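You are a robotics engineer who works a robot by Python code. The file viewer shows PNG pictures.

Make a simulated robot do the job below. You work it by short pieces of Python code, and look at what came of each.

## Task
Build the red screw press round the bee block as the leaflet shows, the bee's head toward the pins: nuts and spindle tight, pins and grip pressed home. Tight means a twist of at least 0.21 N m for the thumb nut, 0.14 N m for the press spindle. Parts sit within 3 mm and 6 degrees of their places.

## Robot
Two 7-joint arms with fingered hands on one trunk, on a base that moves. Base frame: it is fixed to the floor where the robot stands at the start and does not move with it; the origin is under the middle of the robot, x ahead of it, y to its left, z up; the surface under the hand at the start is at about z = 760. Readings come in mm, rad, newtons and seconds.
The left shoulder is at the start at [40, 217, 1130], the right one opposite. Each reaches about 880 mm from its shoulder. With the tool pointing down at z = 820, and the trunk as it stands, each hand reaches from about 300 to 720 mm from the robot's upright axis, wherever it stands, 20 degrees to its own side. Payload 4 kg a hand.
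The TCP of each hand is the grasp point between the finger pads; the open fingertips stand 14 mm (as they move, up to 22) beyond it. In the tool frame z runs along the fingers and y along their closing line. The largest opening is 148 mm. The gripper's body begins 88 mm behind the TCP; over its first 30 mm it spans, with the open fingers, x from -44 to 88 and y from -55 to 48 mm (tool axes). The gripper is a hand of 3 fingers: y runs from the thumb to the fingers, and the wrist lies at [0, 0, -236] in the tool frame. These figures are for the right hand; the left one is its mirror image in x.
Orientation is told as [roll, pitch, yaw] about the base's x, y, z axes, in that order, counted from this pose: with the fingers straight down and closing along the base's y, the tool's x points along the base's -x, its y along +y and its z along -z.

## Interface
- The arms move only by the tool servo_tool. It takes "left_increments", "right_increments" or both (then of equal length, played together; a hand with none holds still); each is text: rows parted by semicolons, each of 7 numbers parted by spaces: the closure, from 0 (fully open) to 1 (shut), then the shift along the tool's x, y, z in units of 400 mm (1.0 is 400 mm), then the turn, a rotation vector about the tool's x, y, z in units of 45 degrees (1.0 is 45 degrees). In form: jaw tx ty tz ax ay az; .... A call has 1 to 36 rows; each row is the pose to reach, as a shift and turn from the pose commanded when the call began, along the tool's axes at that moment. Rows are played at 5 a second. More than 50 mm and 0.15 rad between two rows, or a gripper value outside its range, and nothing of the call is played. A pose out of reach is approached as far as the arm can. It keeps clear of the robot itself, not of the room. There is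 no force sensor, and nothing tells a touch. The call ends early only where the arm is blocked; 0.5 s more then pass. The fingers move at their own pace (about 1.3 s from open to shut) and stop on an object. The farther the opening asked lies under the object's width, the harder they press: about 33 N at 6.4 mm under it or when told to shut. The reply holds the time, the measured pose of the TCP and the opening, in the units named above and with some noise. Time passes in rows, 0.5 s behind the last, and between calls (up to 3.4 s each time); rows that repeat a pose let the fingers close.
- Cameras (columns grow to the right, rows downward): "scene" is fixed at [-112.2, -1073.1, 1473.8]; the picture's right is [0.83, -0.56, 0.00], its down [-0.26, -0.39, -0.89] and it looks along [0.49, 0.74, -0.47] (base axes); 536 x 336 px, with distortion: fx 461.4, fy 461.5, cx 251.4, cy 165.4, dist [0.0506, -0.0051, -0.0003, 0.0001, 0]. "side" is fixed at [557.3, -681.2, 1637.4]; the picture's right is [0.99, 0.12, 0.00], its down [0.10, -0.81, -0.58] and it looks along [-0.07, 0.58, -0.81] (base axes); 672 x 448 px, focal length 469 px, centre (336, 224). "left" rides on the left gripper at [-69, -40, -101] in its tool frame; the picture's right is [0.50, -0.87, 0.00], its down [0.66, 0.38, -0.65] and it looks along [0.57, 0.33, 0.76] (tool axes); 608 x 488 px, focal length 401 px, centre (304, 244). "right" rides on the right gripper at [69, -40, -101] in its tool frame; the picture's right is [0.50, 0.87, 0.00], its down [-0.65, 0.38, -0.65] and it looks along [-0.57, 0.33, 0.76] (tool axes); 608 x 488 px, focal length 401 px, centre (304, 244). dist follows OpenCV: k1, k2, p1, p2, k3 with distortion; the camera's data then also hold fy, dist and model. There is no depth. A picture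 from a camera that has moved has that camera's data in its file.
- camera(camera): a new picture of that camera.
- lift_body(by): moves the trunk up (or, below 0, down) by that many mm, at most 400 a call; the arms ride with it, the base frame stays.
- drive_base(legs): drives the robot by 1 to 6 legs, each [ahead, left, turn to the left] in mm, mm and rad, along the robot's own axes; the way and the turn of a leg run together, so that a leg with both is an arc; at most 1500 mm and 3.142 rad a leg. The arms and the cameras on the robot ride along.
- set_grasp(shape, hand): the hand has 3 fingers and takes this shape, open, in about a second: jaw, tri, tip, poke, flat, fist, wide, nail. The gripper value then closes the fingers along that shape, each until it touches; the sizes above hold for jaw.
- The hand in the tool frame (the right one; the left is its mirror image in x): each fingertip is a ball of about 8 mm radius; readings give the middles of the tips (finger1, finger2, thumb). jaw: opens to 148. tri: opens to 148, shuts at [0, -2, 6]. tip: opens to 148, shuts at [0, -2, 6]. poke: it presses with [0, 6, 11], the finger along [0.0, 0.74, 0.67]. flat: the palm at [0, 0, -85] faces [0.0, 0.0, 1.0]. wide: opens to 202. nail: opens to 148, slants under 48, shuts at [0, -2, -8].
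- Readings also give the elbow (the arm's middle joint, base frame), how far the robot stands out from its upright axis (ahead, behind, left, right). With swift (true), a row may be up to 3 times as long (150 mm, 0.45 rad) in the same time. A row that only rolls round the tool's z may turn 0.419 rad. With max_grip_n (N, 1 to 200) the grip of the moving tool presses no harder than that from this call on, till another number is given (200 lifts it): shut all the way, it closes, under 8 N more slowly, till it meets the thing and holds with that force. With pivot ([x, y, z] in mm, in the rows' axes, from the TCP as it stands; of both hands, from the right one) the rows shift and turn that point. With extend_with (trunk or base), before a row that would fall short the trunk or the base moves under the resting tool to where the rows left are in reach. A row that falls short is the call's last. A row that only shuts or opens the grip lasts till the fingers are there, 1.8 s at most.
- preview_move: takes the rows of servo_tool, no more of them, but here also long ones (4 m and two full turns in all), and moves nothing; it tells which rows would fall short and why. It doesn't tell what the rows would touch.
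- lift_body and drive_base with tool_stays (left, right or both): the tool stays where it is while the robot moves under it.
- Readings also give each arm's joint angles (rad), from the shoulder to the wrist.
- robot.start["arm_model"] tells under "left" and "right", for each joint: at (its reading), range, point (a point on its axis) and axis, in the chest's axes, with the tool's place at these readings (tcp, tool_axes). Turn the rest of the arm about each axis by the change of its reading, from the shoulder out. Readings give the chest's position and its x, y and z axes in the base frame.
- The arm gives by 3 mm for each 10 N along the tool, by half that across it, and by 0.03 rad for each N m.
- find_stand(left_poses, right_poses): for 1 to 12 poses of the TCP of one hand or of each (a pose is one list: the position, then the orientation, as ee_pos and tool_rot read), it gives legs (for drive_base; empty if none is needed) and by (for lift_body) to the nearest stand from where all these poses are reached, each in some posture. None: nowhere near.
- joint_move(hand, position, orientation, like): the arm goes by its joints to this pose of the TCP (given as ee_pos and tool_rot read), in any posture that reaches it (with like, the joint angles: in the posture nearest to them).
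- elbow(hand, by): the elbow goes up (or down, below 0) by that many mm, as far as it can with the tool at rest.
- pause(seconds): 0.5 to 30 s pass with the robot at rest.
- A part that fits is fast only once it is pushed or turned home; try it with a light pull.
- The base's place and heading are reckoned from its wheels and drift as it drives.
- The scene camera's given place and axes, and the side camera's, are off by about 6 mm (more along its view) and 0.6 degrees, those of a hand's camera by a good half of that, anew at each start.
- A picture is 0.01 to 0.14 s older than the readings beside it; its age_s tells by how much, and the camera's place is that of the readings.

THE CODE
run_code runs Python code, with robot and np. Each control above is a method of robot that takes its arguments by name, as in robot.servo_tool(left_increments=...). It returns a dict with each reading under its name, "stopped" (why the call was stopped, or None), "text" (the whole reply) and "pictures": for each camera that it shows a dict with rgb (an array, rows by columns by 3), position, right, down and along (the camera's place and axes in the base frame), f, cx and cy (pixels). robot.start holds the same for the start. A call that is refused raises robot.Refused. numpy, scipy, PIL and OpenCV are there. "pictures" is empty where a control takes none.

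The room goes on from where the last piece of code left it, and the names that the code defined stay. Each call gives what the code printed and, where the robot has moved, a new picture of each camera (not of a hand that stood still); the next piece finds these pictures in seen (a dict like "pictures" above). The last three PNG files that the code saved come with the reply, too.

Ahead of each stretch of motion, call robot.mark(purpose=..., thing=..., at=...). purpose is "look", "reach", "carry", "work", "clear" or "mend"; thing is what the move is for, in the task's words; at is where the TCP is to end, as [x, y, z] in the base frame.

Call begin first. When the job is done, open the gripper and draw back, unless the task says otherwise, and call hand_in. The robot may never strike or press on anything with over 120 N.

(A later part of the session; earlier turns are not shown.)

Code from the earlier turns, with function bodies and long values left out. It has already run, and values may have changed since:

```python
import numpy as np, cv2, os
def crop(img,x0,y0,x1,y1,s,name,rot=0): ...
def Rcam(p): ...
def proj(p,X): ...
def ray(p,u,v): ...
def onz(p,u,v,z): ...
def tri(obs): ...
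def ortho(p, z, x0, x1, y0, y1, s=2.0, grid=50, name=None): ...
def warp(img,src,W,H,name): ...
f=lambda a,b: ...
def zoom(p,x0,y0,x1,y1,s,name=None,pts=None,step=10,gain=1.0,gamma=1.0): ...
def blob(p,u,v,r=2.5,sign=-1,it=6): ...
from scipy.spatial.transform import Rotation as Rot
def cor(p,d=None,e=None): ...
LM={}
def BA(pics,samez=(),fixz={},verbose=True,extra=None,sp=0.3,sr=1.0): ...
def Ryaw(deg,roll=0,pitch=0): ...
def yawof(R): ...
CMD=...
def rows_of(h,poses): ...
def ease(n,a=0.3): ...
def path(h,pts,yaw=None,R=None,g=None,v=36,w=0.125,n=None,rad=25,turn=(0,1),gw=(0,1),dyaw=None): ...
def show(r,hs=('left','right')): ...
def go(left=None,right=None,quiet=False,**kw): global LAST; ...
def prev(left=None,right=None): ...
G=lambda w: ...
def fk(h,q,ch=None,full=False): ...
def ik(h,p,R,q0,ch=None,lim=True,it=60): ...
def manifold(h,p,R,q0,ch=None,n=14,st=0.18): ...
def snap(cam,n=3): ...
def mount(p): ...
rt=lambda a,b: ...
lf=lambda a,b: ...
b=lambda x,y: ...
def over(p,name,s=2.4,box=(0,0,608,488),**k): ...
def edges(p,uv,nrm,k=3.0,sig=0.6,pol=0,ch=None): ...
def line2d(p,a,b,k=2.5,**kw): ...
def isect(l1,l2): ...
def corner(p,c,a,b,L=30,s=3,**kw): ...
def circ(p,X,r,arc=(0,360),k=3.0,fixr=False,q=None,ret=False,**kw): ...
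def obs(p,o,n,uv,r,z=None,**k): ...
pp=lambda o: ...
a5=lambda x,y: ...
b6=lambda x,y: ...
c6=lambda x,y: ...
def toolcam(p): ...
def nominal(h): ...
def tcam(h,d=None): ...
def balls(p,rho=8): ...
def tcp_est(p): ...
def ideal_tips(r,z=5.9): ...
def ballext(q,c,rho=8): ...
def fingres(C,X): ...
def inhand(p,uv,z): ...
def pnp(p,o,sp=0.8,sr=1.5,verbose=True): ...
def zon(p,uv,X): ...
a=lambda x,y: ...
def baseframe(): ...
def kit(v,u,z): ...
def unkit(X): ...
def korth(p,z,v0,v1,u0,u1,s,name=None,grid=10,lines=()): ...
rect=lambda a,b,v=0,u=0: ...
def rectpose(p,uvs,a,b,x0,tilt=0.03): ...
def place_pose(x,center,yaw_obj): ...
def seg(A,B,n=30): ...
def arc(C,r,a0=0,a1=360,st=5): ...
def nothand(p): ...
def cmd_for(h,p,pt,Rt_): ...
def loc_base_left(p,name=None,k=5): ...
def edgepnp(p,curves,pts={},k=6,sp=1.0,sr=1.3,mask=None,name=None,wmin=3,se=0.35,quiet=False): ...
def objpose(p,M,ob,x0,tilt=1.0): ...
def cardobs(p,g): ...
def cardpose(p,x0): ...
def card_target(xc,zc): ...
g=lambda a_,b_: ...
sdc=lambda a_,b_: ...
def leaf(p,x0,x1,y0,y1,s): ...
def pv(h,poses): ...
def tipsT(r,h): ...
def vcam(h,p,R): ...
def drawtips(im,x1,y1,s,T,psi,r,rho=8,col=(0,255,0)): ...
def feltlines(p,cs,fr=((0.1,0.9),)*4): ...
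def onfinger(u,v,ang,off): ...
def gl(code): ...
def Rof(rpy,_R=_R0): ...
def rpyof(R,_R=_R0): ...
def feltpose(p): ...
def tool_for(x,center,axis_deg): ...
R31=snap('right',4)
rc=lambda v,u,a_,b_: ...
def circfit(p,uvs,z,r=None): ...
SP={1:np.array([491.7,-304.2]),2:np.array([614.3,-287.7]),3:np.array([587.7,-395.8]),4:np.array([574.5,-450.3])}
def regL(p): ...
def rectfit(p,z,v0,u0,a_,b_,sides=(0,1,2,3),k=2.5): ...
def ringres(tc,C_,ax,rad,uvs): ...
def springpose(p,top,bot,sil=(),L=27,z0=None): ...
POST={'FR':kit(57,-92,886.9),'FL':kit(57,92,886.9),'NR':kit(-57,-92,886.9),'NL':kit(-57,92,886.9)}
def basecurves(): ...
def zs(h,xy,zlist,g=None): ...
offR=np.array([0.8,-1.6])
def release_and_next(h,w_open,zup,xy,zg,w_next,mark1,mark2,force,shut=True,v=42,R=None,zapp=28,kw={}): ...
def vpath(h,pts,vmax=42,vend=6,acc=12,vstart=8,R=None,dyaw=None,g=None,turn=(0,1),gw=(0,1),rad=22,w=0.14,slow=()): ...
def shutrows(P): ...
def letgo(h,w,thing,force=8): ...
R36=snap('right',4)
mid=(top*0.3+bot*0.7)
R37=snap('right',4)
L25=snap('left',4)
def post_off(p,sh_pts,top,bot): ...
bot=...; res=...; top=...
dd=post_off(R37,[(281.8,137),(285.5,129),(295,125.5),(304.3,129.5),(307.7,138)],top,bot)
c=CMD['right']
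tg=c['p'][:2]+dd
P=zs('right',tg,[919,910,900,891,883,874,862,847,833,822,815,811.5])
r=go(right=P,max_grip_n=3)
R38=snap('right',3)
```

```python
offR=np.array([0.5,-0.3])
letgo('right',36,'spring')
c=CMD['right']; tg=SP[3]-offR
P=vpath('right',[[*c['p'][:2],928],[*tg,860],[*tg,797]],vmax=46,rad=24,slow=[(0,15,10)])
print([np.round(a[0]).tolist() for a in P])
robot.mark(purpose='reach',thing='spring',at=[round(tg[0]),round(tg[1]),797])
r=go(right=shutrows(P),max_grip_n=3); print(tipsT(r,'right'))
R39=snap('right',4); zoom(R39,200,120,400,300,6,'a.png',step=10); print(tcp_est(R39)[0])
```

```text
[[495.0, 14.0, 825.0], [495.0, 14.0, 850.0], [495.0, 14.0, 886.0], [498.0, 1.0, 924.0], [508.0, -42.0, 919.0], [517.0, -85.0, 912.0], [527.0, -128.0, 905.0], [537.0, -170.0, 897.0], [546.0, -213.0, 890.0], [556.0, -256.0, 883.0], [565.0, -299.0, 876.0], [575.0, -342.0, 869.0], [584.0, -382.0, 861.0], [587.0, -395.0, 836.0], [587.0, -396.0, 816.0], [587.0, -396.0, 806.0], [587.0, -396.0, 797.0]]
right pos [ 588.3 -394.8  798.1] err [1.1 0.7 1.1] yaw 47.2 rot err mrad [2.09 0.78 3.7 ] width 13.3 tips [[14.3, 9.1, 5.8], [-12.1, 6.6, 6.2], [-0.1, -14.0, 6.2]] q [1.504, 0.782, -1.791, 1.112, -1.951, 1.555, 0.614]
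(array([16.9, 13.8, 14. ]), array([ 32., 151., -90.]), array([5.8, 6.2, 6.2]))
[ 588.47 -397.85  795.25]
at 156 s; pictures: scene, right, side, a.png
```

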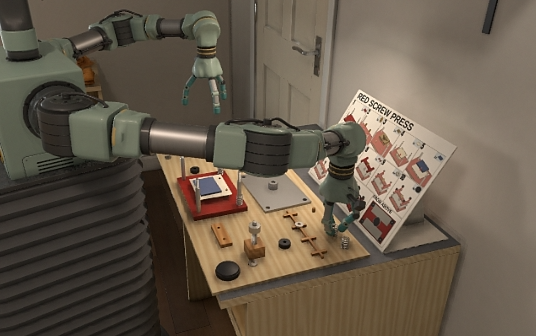

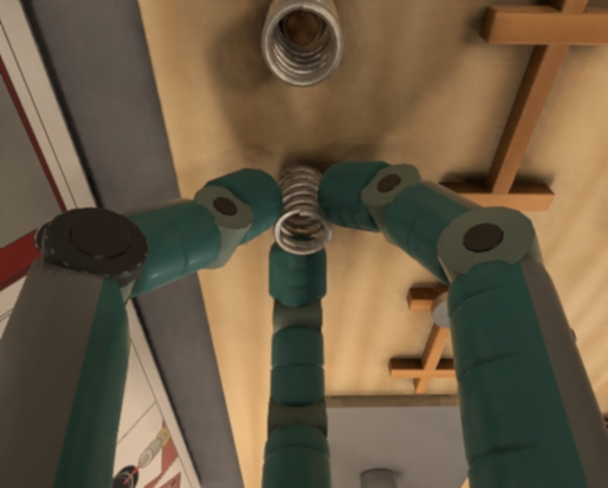

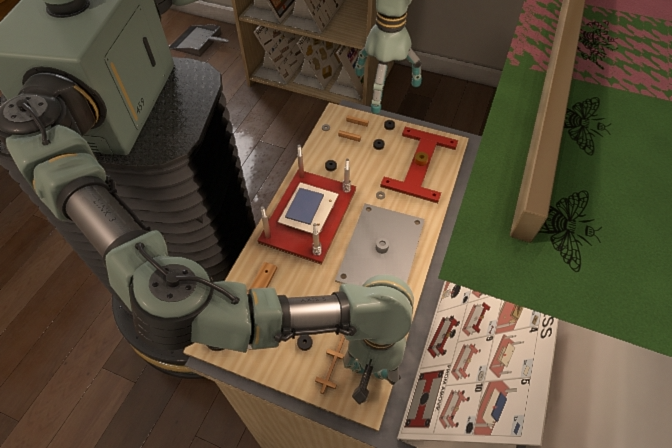

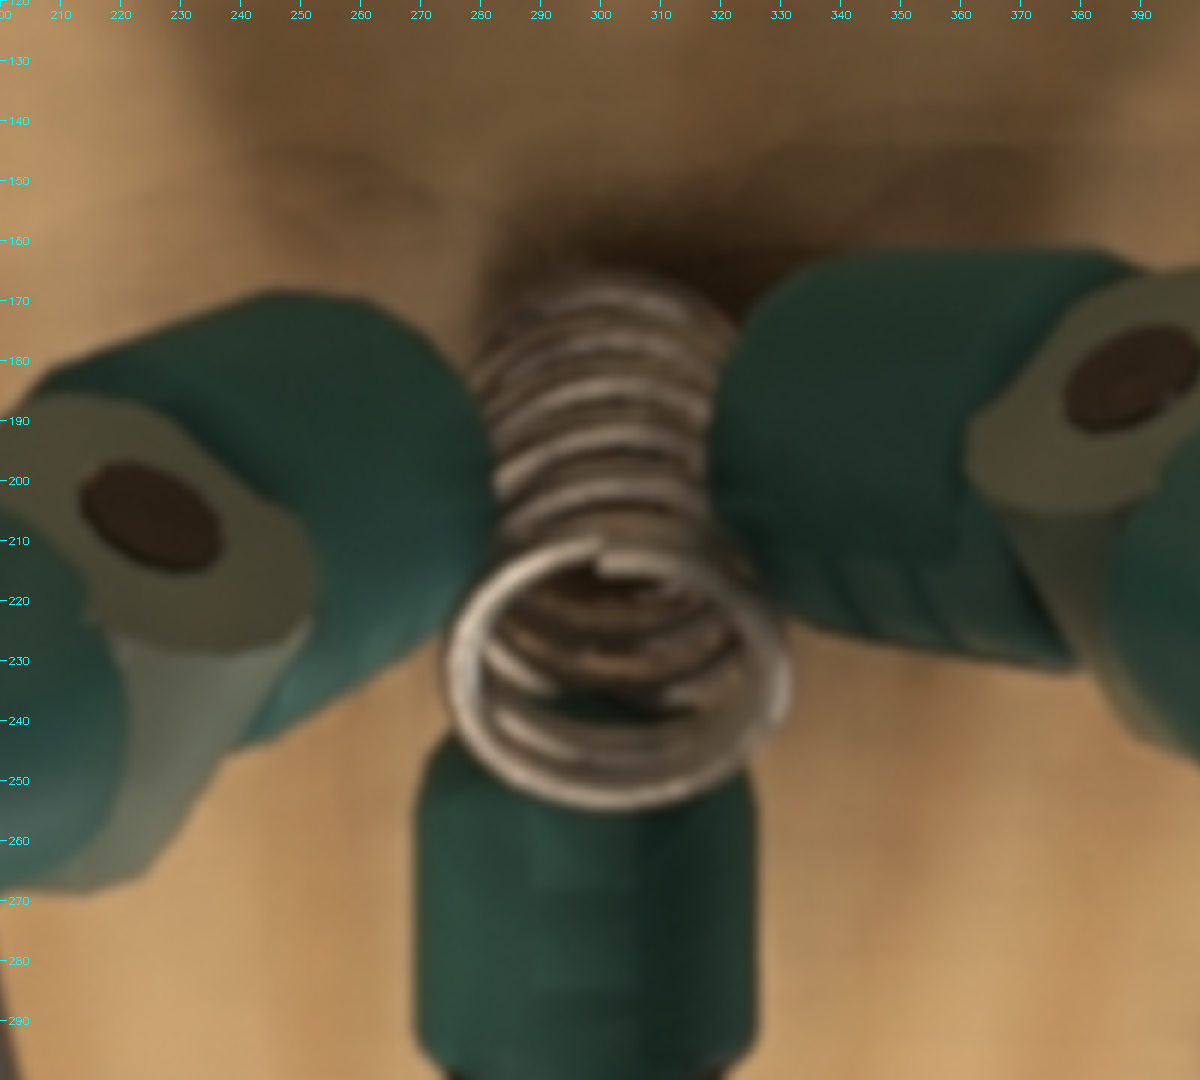

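```python
top,bot,res=springpose(R39,[(276,232),(283,217),(298,210.7),(318,217),(330,233),(322,247),(302,253),(282,246)],[(302,165),(288,169),(317,170),(280,177),(324,178)],z0=-0.5); print(top,bot,res)
t0,Rt0=tcp_est(R39); x4,_=circfit(R39,[(263.5,40),(275,72),(302,84),(330,72),(341,42),(302,2.5)],796-(797-t0[2])); s4cmd=x4[:2]-(t0-CMD['right']['p'])[:2]; print(x4,s4cmd)
c=CMD['right']; mid=(top*0.35+bot*0.65)
tg=POST['NL'][:2]-(c['R']@mid)[:2]-np.array([-0.4,-0.3])
P=vpath('right',[[*c['p'][:2],860],[520,-252,930],[*tg,924]],vmax=46,rad=50)
print([np.round(a[0]).tolist() for a in P]); pv('right',P+zs('right',tg,[880,840,812]))
robot.mark(purpose='carry',thing='spring',at=[round(tg[0]),round(tg[1]),812])
r=go(right=P,max_grip_n=3); print(tipsT(r,'right'))
R40=snap('right',4); zoom(R40,200,30,400,280,4.4,'a.png',step=10); print(tcp_est(R40)[0])
```

```text
[ 2.92  0.42 -1.69] [ 1.96  0.75 25.29] [-0.   1.2  1.4 -2.3  2.4  1.5 -0.3  0.5  0.8  0.2 -0.2 -0.2 -0.6 -0.2  0.1 -1.7]
[ 574.36 -450.93    8.65] [ 573.09 -448.58]
[[587.0, -396.0, 811.0], [587.0, -395.0, 836.0], [579.0, -379.0, 867.0], [562.0, -342.0, 886.0], [545.0, -305.0, 904.0], [527.0, -267.0, 920.0], [509.0, -227.0, 928.0], [490.0, -186.0, 929.0], [471.0, -145.0, 928.0], [453.0, -104.0, 927.0], [434.0, -63.0, 926.0], [416.0, -23.0, 925.0], [401.0, 9.0, 925.0], [391.0, 30.0, 924.0], [386.0, 41.0, 924.0]]
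every row is in reach
right fingertips at the last pose, as now bent (base frame): [[371.0, 36.0, 806.0], [389.0, 55.0, 806.0], [397.0, 32.0, 806.0]]

right pos [386.7  39.7 924.4] err [ 0.21 -1.43  0.4 ] yaw 47.2 rot err mrad [0.63 2.15 3.69] width 13.2 tips [[14.3, 9.1, 5.8], [-11.5, 7.0, 7.2], [-0.1, -14.0, 6.2]] q [1.669, 0.145, -1.583, 1.909, -2.077, 1.866, 1.916]
(array([16.9, 13.5, 14. ]), array([ 32., 149., -90.]), array([5.8, 7.2, 6.2]))
[385.88  39.01 924.26]
at 161 s; pictures: scene, right, side, a.png
```

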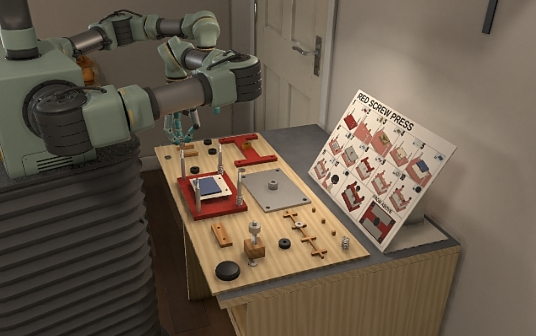

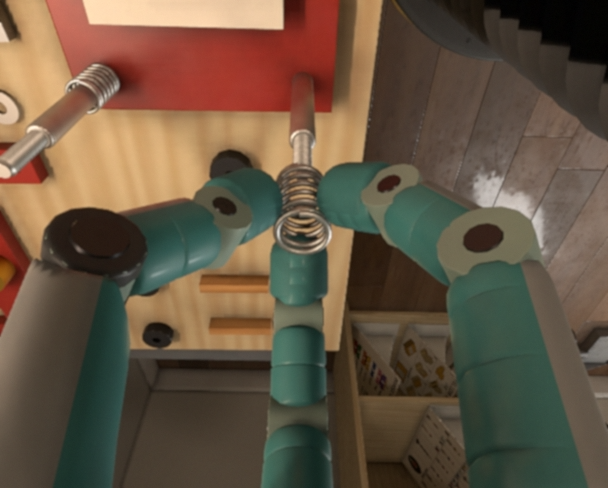

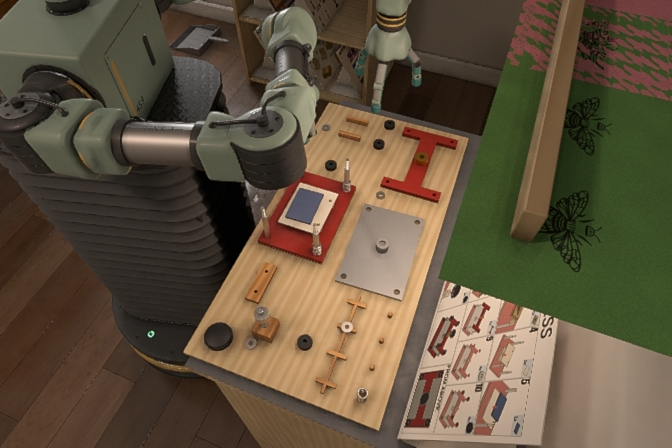

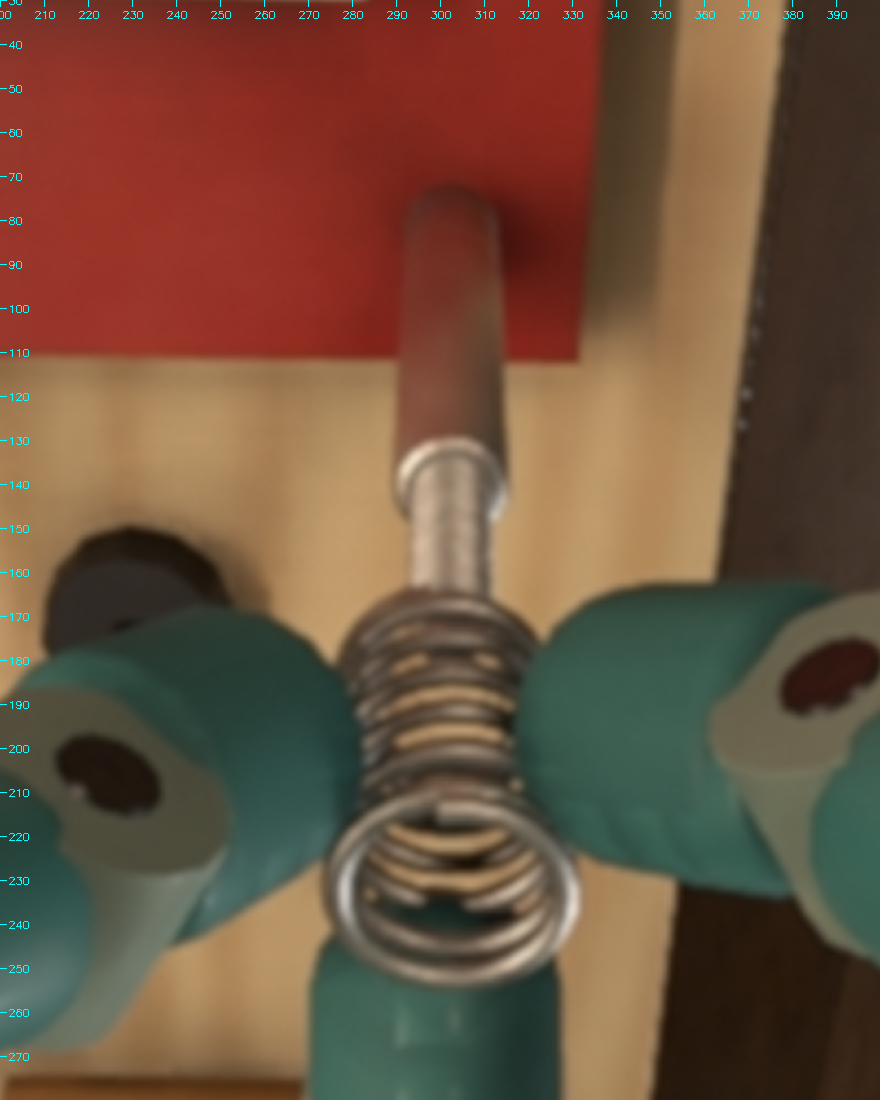

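```python
top,bot,res=springpose(R40,[(276.5,231.5),(283,216.5),(298,210.3),(318,216.5),(330.3,233),(322.5,246.5),(303,252.5),(283,245.5)],[(301,163.5),(287,167.5),(315,168),(279,176),(323,176)],z0=-0.5); print(top,bot,res)
dd=post_off(R40,[(289.5,141),(293,133),(302.5,129.3),(312,133),(315.6,141.5)],top,bot); print(dd)
assert np.linalg.norm(dd)<3
c=CMD['right']; tg=c['p'][:2]+dd
P=zs('right',tg,[919,910,900,891,883,874,862,847,833,822,815,811.5])
r=go(right=P,max_grip_n=3); print(tipsT(r,'right'))
R41=snap('right',3); zoom(R41,130,100,470,420,3,'a.png',step=10); print(tcp_est(R41)[0])
```

```text
[ 3.27  0.37 -1.83] [ 2.41  0.17 25.16] [-0.3  1.9  1.6 -2.8  2.3  2.   0.1 -0.4  1.   0.6 -0.6 -0.2 -0.7 -0.2 -0.  -1.9]
shoulder [384.03  39.6    5.7 ] bottom [384.07  37.35 899.11] top [383.39  36.86 926.09]
[0.2  2.42]
right pos [386.2  42.7 812.3] err [-0.49 -0.84  0.8 ] yaw 47.2 rot err mrad [0.63 2.15 3.69] width 13.4 tips [[14.3, 9.1, 5.8], [-11.9, 6.5, 6.9], [-0.4, -15.5, 6.2]] q [1.47, 0.127, -1.728, 1.868, -2.253, 1.73, 1.977]
(array([16.9, 13.6, 15.5]), array([ 32., 151., -91.]), array([5.8, 6.9, 6.2]))
[387.2   41.3  812.35]
at 163 s; pictures: scene, right, side, a.png
```

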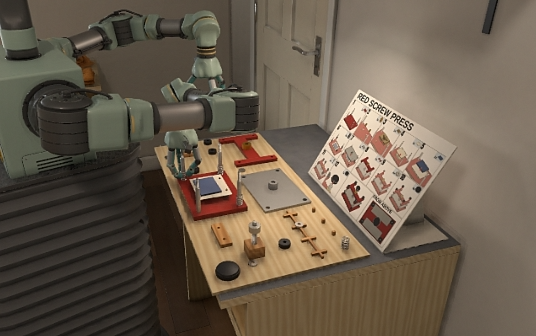

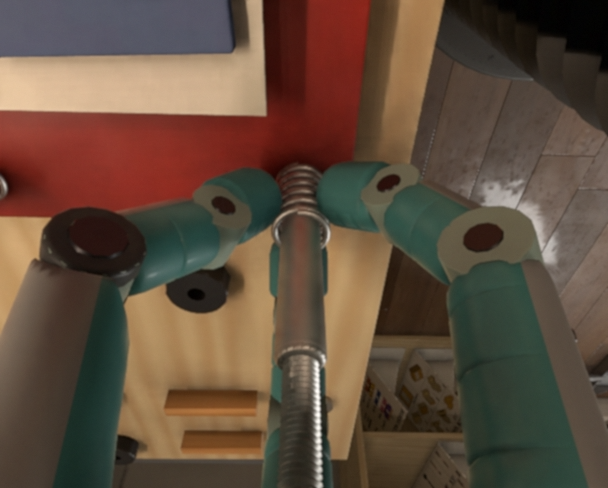

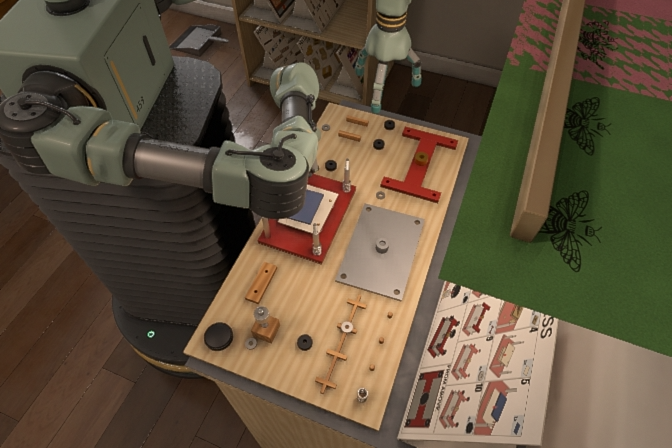

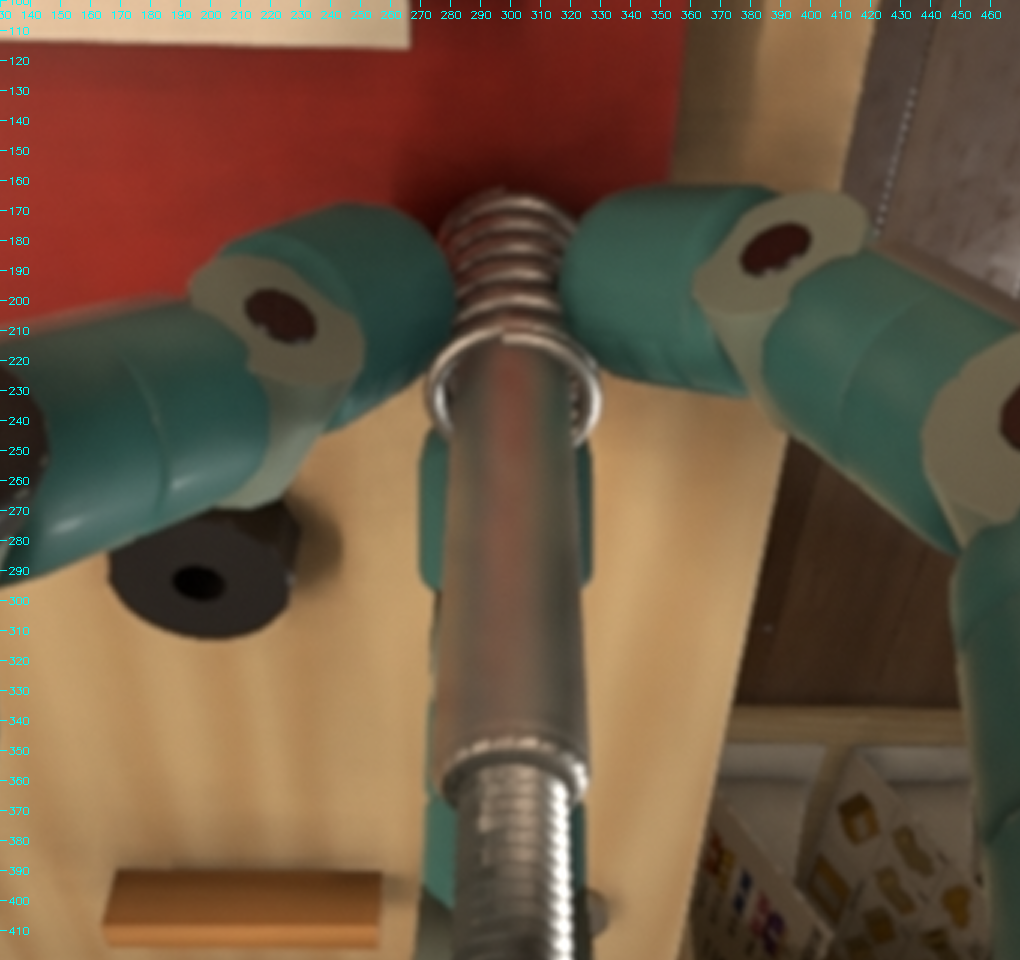

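```python
letgo('right',36,'spring')
c=CMD['right']; tg=np.array([572.6,-449.8])
P=vpath('right',[[*c['p'][:2],928],[490,-232,915],[*tg,855],[*tg,797]],vmax=46,rad=24,slow=[(0,15,10)])
print([np.round(a[0]).tolist() for a in P])
robot.mark(purpose='reach',thing='spring',at=[round(tg[0]),round(tg[1]),797])
r=go(right=shutrows(P),max_grip_n=3); print(tipsT(r,'right'))
R42=snap('right',4); zoom(R42,200,120,400,300,6,'a.png',step=10); print(tcp_est(R42)[0])
```

```text
[[387.0, 44.0, 826.0], [387.0, 44.0, 851.0], [387.0, 44.0, 889.0], [392.0, 29.0, 926.0], [408.0, -14.0, 925.0], [424.0, -56.0, 923.0], [440.0, -99.0, 921.0], [456.0, -141.0, 919.0], [472.0, -184.0, 917.0], [488.0, -226.0, 915.0], [504.0, -268.0, 905.0], [519.0, -309.0, 894.0], [535.0, -350.0, 883.0], [550.0, -391.0, 871.0], [565.0, -430.0, 860.0], [572.0, -449.0, 838.0], [573.0, -450.0, 817.0], [573.0, -450.0, 806.0], [573.0, -450.0, 797.0]]
right pos [ 570.8 -450.4  795.9] err [-1.8 -0.6 -1.1] yaw 47.2 rot err mrad [2.09 0.78 3.7 ] width 8.8 tips [[11.7, 7.2, 5.1], [-12.4, 8.8, 6.9], [-0.2, -15.3, 6.9]] q [1.497, 0.866, -1.792, 1.08, -1.934, 1.546, 0.501]
(array([13.7, 15.2, 15.3]), array([ 32., 145., -91.]), array([5.1, 6.9, 6.9]))
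[ 572.94 -452.27  797.66]
at 171 s; pictures: scene, right, side, a.png
```

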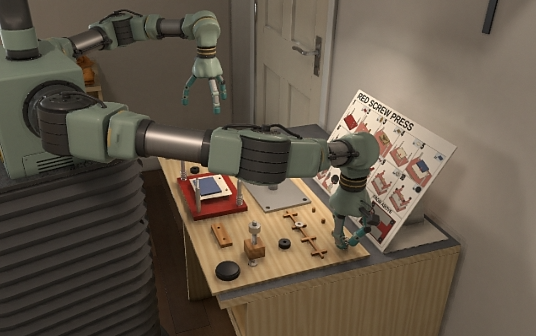

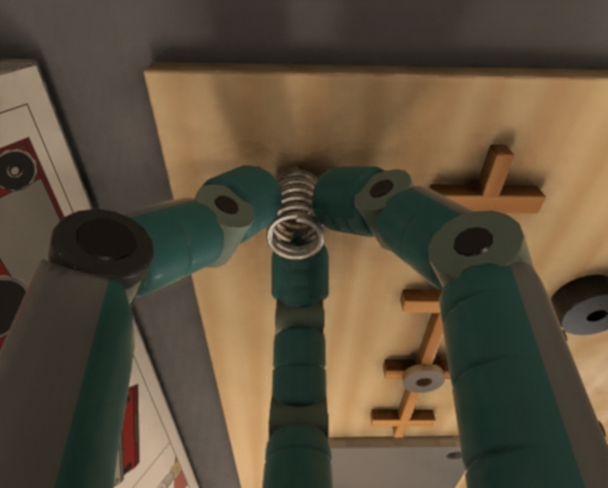

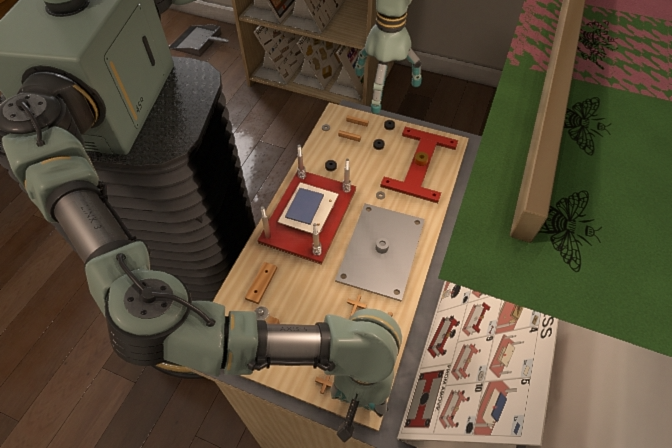

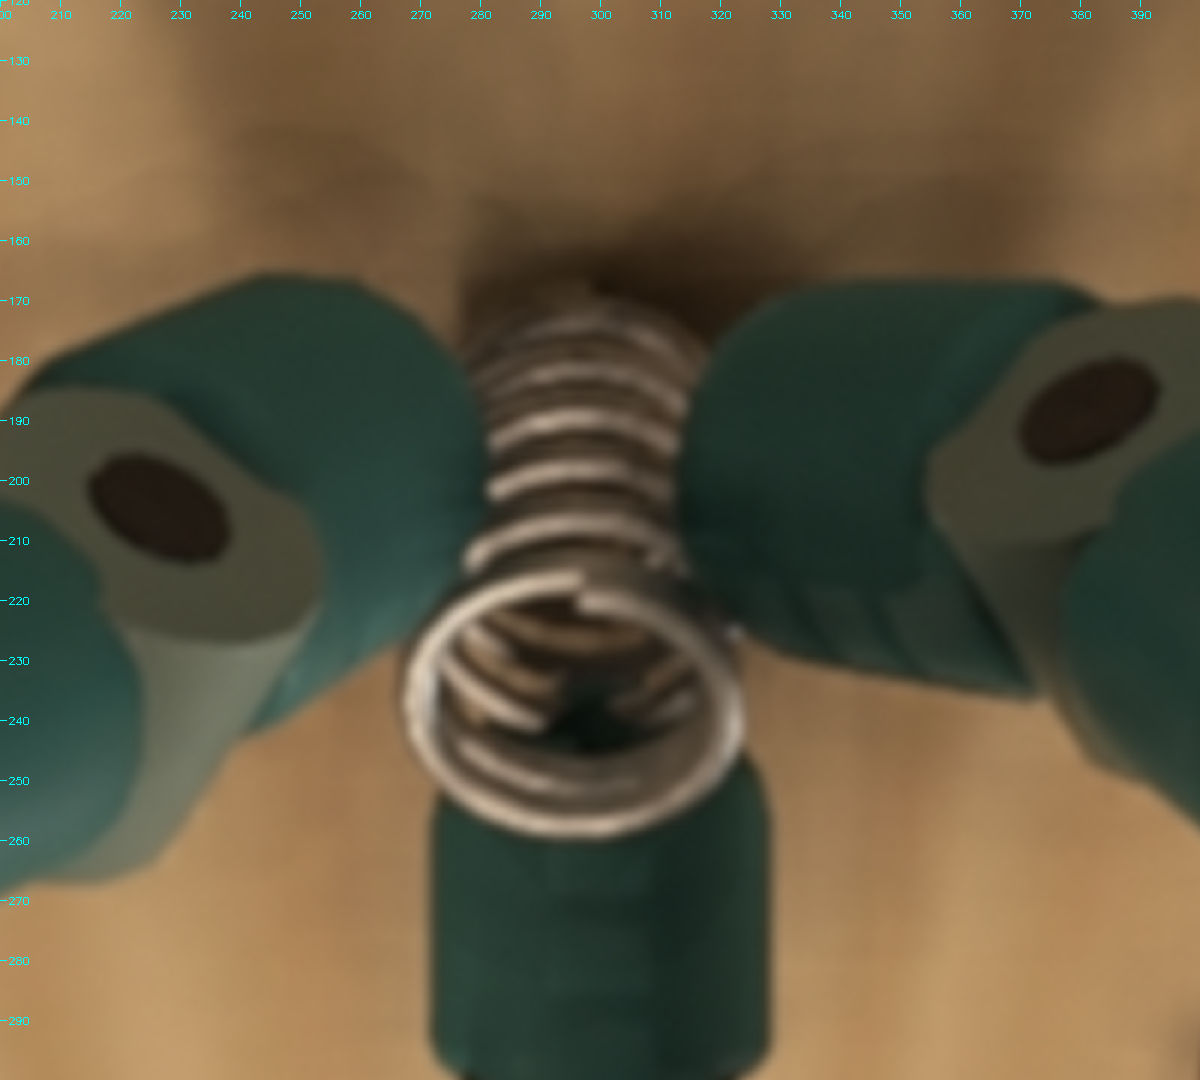

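```python
top,bot,res=springpose(R42,[(269,237),(276,222.5),(294,216.7),(310,222),(322.5,239),(315,251.5),(296,258),(276,251)],[(297,168.5),(283,172),(311,173.5),(275,180),(319,181)],z0=-0.5); print(top,bot,res)
c=CMD['right']; mid=(top*0.35+bot*0.65)
tg=POST['NR'][:2]-(c['R']@mid)[:2]-np.array([-0.2,-1.3])
P=vpath('right',[[*c['p'][:2],865],[420,-246,928],[*tg,924]],vmax=46,rad=50)
print([np.round(a[0]).tolist() for a in P]); pv('right',P+zs('right',tg,[880,840,812]))
robot.mark(purpose='carry',thing='spring',at=[round(tg[0]),round(tg[1]),812])
r=go(right=P,max_grip_n=3); print(tipsT(r,'right'))
R43=snap('right',4); zoom(R43,200,30,400,280,4.4,'a.png',step=10); print(tcp_est(R43)[0])
```

```text
[ 0.29 -0.58 -2.07] [ 0.13 -0.31 24.93] [ 0.2  1.4  1.1 -1.4  2.   0.9  0.8  0.2  0.9  0.6 -0.8 -0.2  0.1 -0.   0.  -2.2]
[[573.0, -450.0, 811.0], [572.0, -450.0, 836.0], [562.0, -436.0, 866.0], [537.0, -403.0, 880.0], [511.0, -368.0, 890.0], [485.0, -333.0, 901.0], [460.0, -299.0, 912.0], [433.0, -264.0, 921.0], [407.0, -228.0, 926.0], [381.0, -193.0, 926.0], [361.0, -165.0, 925.0], [347.0, -147.0, 924.0], [340.0, -137.0, 924.0]]
every row is in reach
right fingertips at the last pose, as now bent (base frame): [[327.0, -141.0, 806.0], [342.0, -122.0, 805.0], [351.0, -148.0, 805.0]]

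right pos [ 340.  -137.   925.1] err [-0.21  0.4   1.1 ] yaw 47.2 rot err mrad [2.09 0.78 3.7 ] width 10.6 tips [[11.7, 7.2, 5.1], [-12.9, 8.1, 6.7], [0.2, -15.6, 6.4]] q [1.696, 0.66, -1.604, 2.377, -2.061, 1.85, 1.874]
(array([13.7, 15.2, 15.6]), array([ 32., 148., -89.]), array([5.1, 6.7, 6.4]))
[ 340.72 -138.91  923.93]
at 175 s; pictures: scene, right, side, a.png
```

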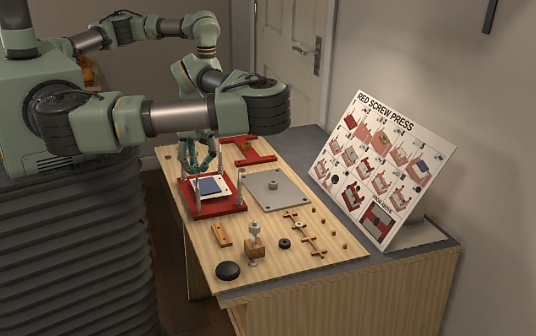

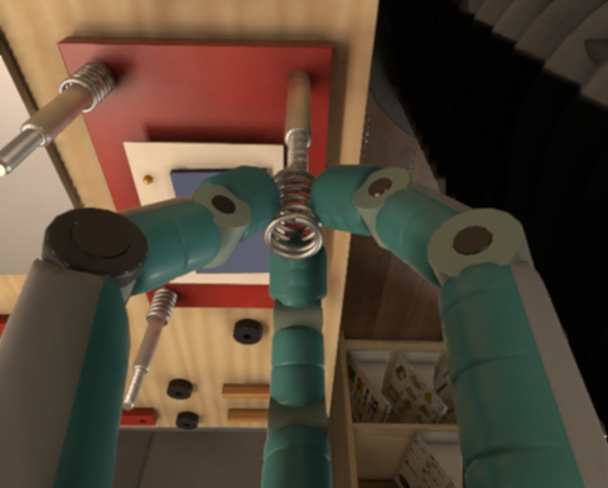

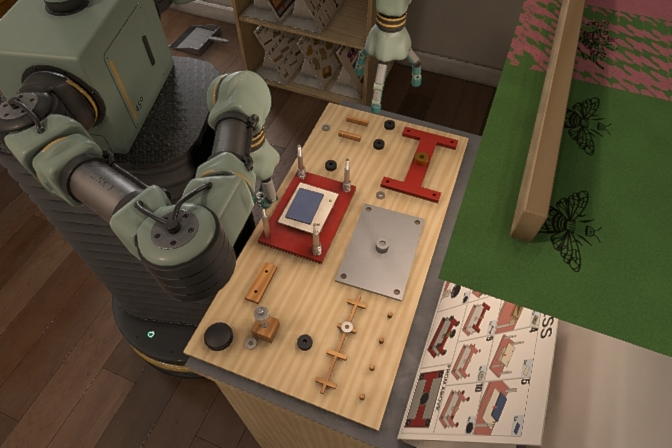

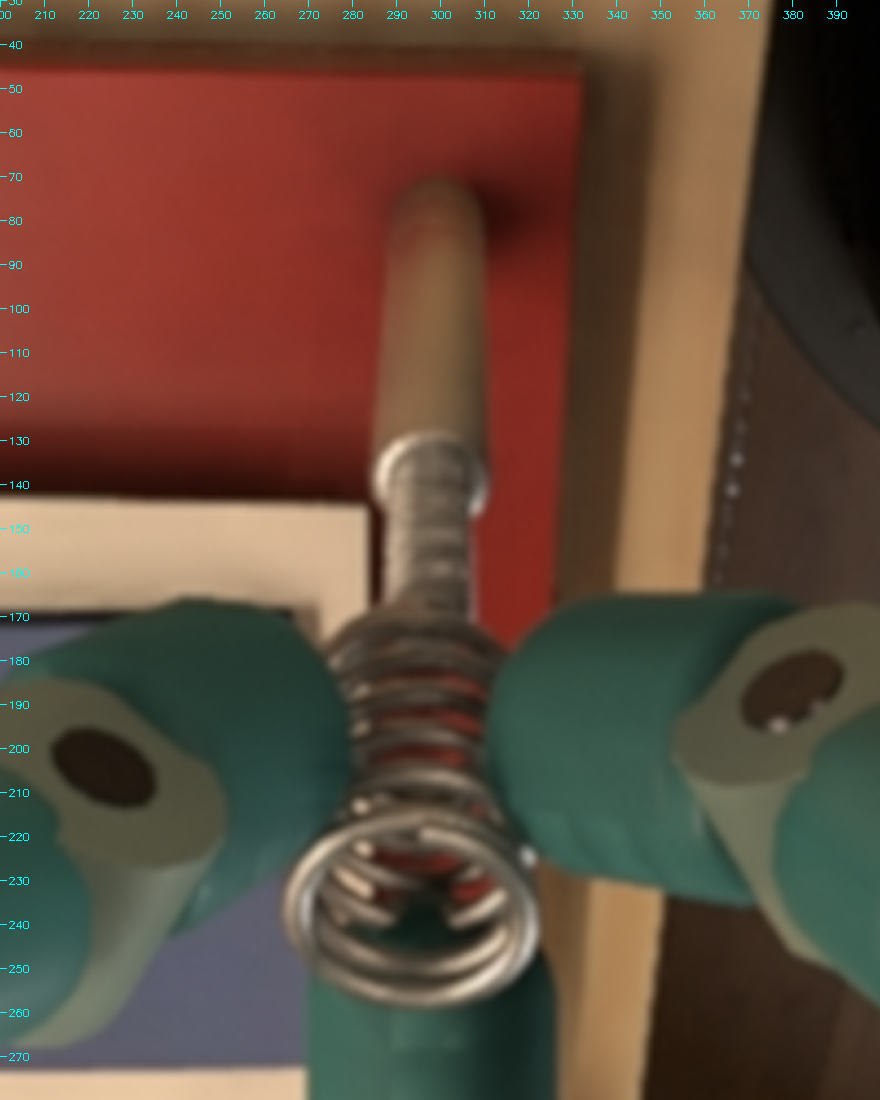

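```python
top,bot,res=springpose(R43,[(266.7,236),(273.5,221.5),(292,215.7),(308,221),(320.5,238),(313,250.5),(294,257),(274,250)],[(295,167.5),(281,171),(309,172.5),(273,179),(317,180)],z0=-0.5); print(top,bot,res)
dd=post_off(R43,[(284.5,139.5),(288,131.5),(298,127.8),(307,131.5),(310.6,140.5)],top,bot); print(dd)
assert np.linalg.norm(dd)<3
c=CMD['right']; tg=c['p'][:2]+dd
P=zs('right',tg,[919,910,900,891,883,874,862,847,833,822,815,811.3])
r=go(right=P,max_grip_n=3); print(tipsT(r,'right'))
R44=snap('right',3); zoom(R44,130,100,470,420,3,'a.png',step=10); print(tcp_est(R44)[0])
L26=snap('left',6); zoom(L26,320,260,480,400,8,'b.png',step=10)
```

```text
[ 0.28 -1.33 -2.02] [ 0.1  -1.1  24.98] [ 0.4  1.5  0.9 -1.4  2.2  1.   0.7  0.1  0.9  0.6 -0.9 -0.2  0.  -0.   0.  -2.2]
shoulder [ 340.91 -139.45    5.68] bottom [ 341.44 -139.73  898.94] top [ 341.5  -140.03  925.94]
[-0.56  0.38]
right pos [ 340.1 -136.2  812.1] err [0.45 0.82 0.8 ] yaw 47.2 rot err mrad [2.09 0.78 3.7 ] width 10.7 tips [[13.0, 6.0, 7.0], [-12.9, 8.1, 6.7], [0.2, -15.6, 6.4]] q [1.459, 0.646, -1.772, 2.34, -2.36, 1.735, 1.937]
(array([14.3, 15.2, 15.6]), array([ 25., 148., -89.]), array([7. , 6.7, 6.4]))
[ 339.77 -137.99  811.51]
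at 178 s; pictures: scene, right, side, a.png, b.png
```

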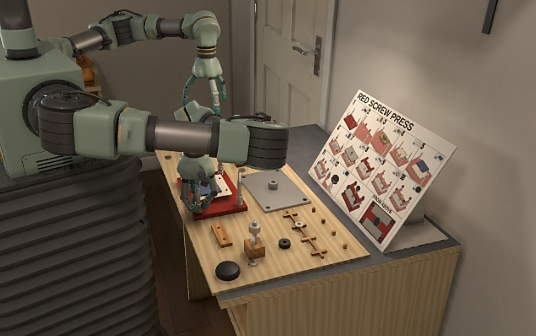

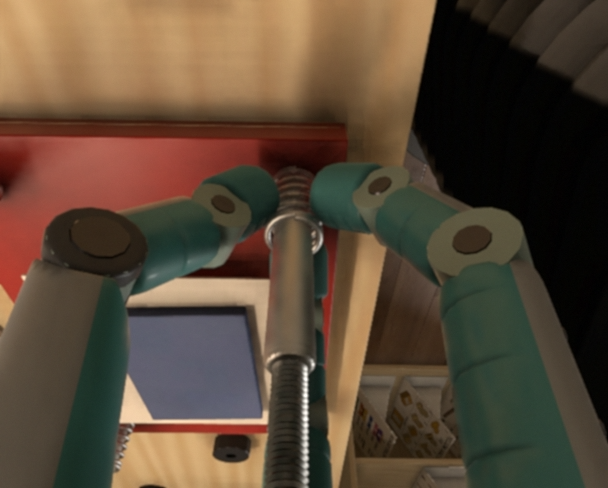

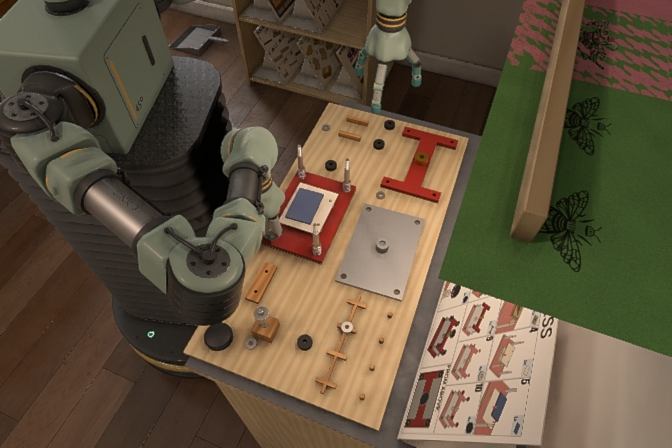

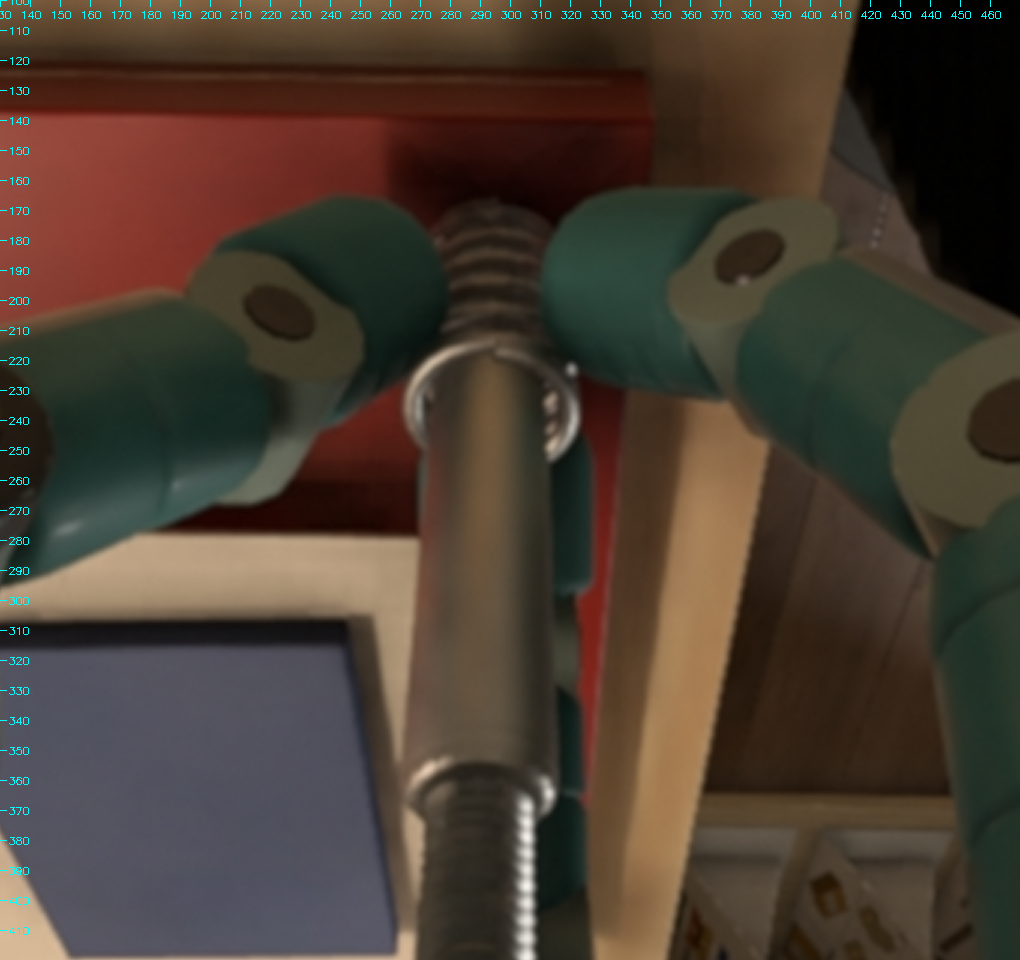

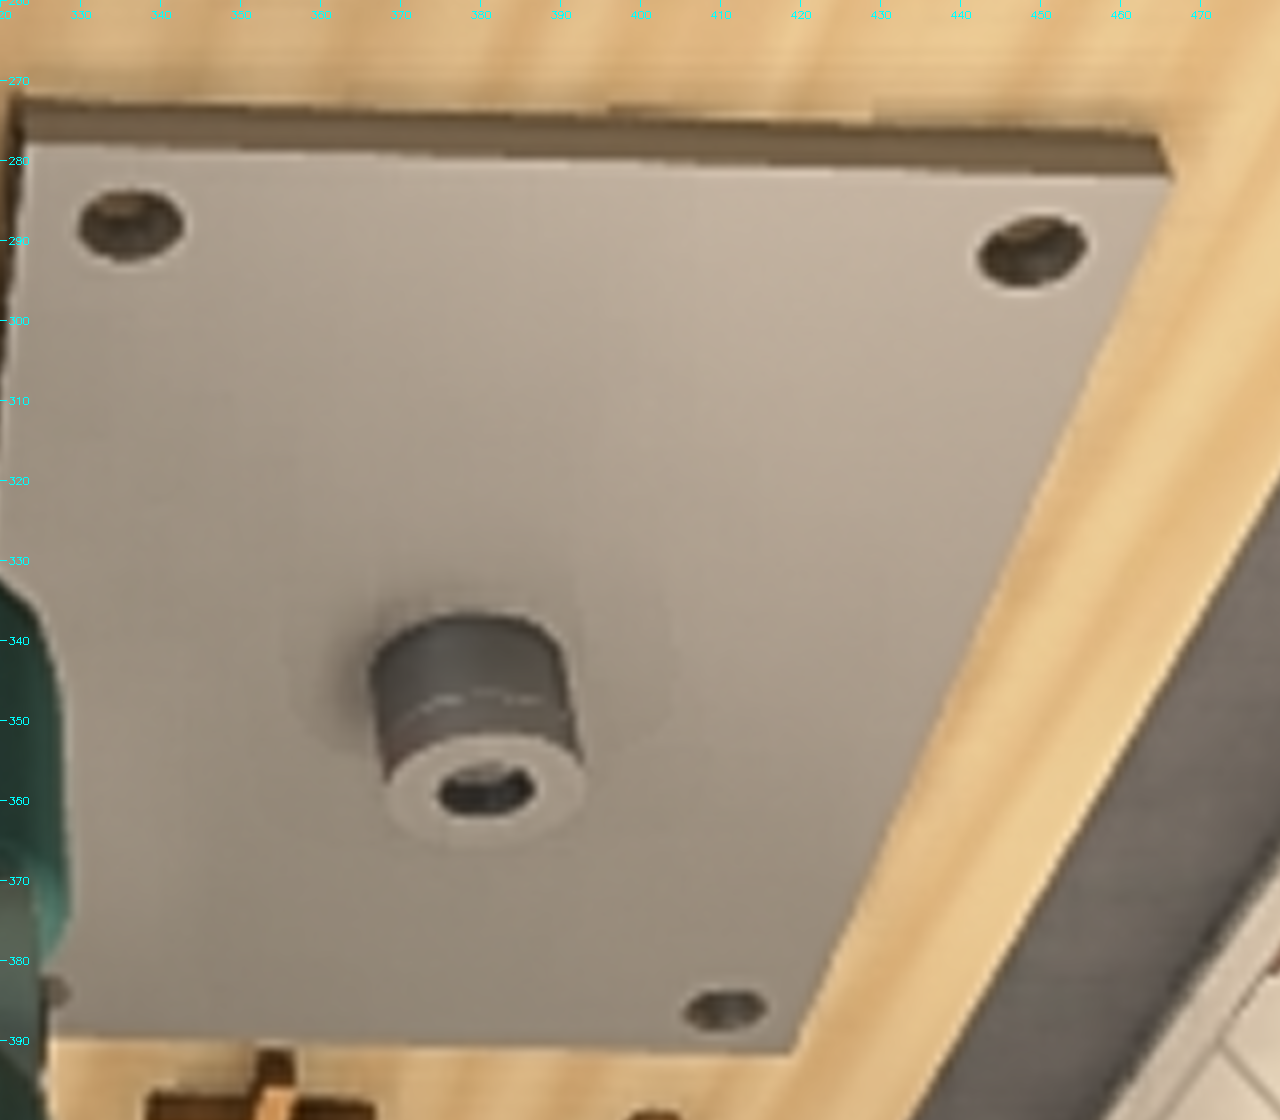

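```python
PCen=np.mean([LM[k] for k in ('PA','PB','PC','PD')],0); PYaw=np.degrees(np.arctan2(*((LM['PA']-LM['PD']+LM['PB']-LM['PC'])[1::-1]))); print(PCen,PYaw)
offL=np.array([-1.5,-2.0]); tg=PCen[:2]-offL
letgo('right',36,'spring')
c=CMD['right']
Rr=vpath('right',[[*c['p'][:2],935],[500,-400,955]],R=Ryaw(62),g=0.0,turn=(0.3,1),gw=(0.33,0.9),vmax=40,rad=24)
L=vpath('left',[[578,-10,925],[*tg,870],[*tg,826]],R=Ryaw(PYaw+30),g=G(46),gw=(0,0.5),vmax=32,rad=40,acc=8)
print(len(Rr),len(L),[np.round(a[0]).tolist() for a in L]); prev(left=L+[(np.array([*tg,794]),L[-1][1],L[-1][2])],right=Rr)
robot.mark(purpose='reach',thing='platen',at=[round(tg[0]),round(tg[1]),794])
r=go(left=L,right=Rr,max_grip_n=33)
L27=snap('left',4); over(L27,'a.png',2); print(tcp_est(L27)[0])
```

```text
[ 588.69 -133.87  776.78] 78.43221916755692
13 15 [[561.0, 179.0, 949.0], [563.0, 161.0, 946.0], [565.0, 135.0, 943.0], [568.0, 106.0, 939.0], [570.0, 76.0, 936.0], [573.0, 46.0, 932.0], [576.0, 16.0, 928.0], [578.0, -13.0, 921.0], [581.0, -41.0, 911.0], [584.0, -68.0, 899.0], [587.0, -96.0, 886.0], [589.0, -122.0, 873.0], [590.0, -132.0, 852.0], [590.0, -132.0, 835.0], [590.0, -132.0, 826.0]]
left hand would fall short: row 13, 14, 15, 16 (row 13: joint 2 at its end (1 is at the shoulder); short by 12.0 mm and 0.0 rad; no clear posture reaches the last pose from here; it does with the base 100.0 mm ahead and 0.0 to the left; it does with the tool turned by [-0.122, -0.227, 0.0] rad about the base axes; with extend_with the robot looks for a place from which the rows are in reach)
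left fingertips at the last pose, as now bent (base frame): [[533.0, -82.0, 788.0], [574.0, -204.0, 789.0], [660.0, -108.0, 789.0]]
right fingertips at the last pose, as now bent (base frame): [[478.0, -413.0, 949.0], [499.0, -373.0, 949.0], [523.0, -412.0, 949.0]]
left pos [ 589.4 -126.7  862.2] err [-0.79  5.17 36.2 ] yaw 108.7 rot err mrad [0.63 1.27 4.5 ] width 45.5 tips [[-27.5, 17.2, 5.6], [27.1, 14.7, 6.0], [1.1, -30.4, 6.2]] q [1.515, -0.394, -1.599, 0.379, -2.162, 1.833, 0.522]
right pos [ 501.6 -400.1  955.9] err [ 1.6 -0.1  0.9] yaw 62.1 rot err mrad [ 1.77 -0.94  0.9 ] width 146.9 tips [[70.8, 40.6, 5.5], [-71.5, 40.6, 5.8], [0.0, -81.5, 5.9]] q [1.888, 1.038, -1.847, 1.613, -2.025, 1.894, 0.433]
[ 590.93 -127.87  862.33]
at 183 s; pictures: scene, right, left, side, a.png
```

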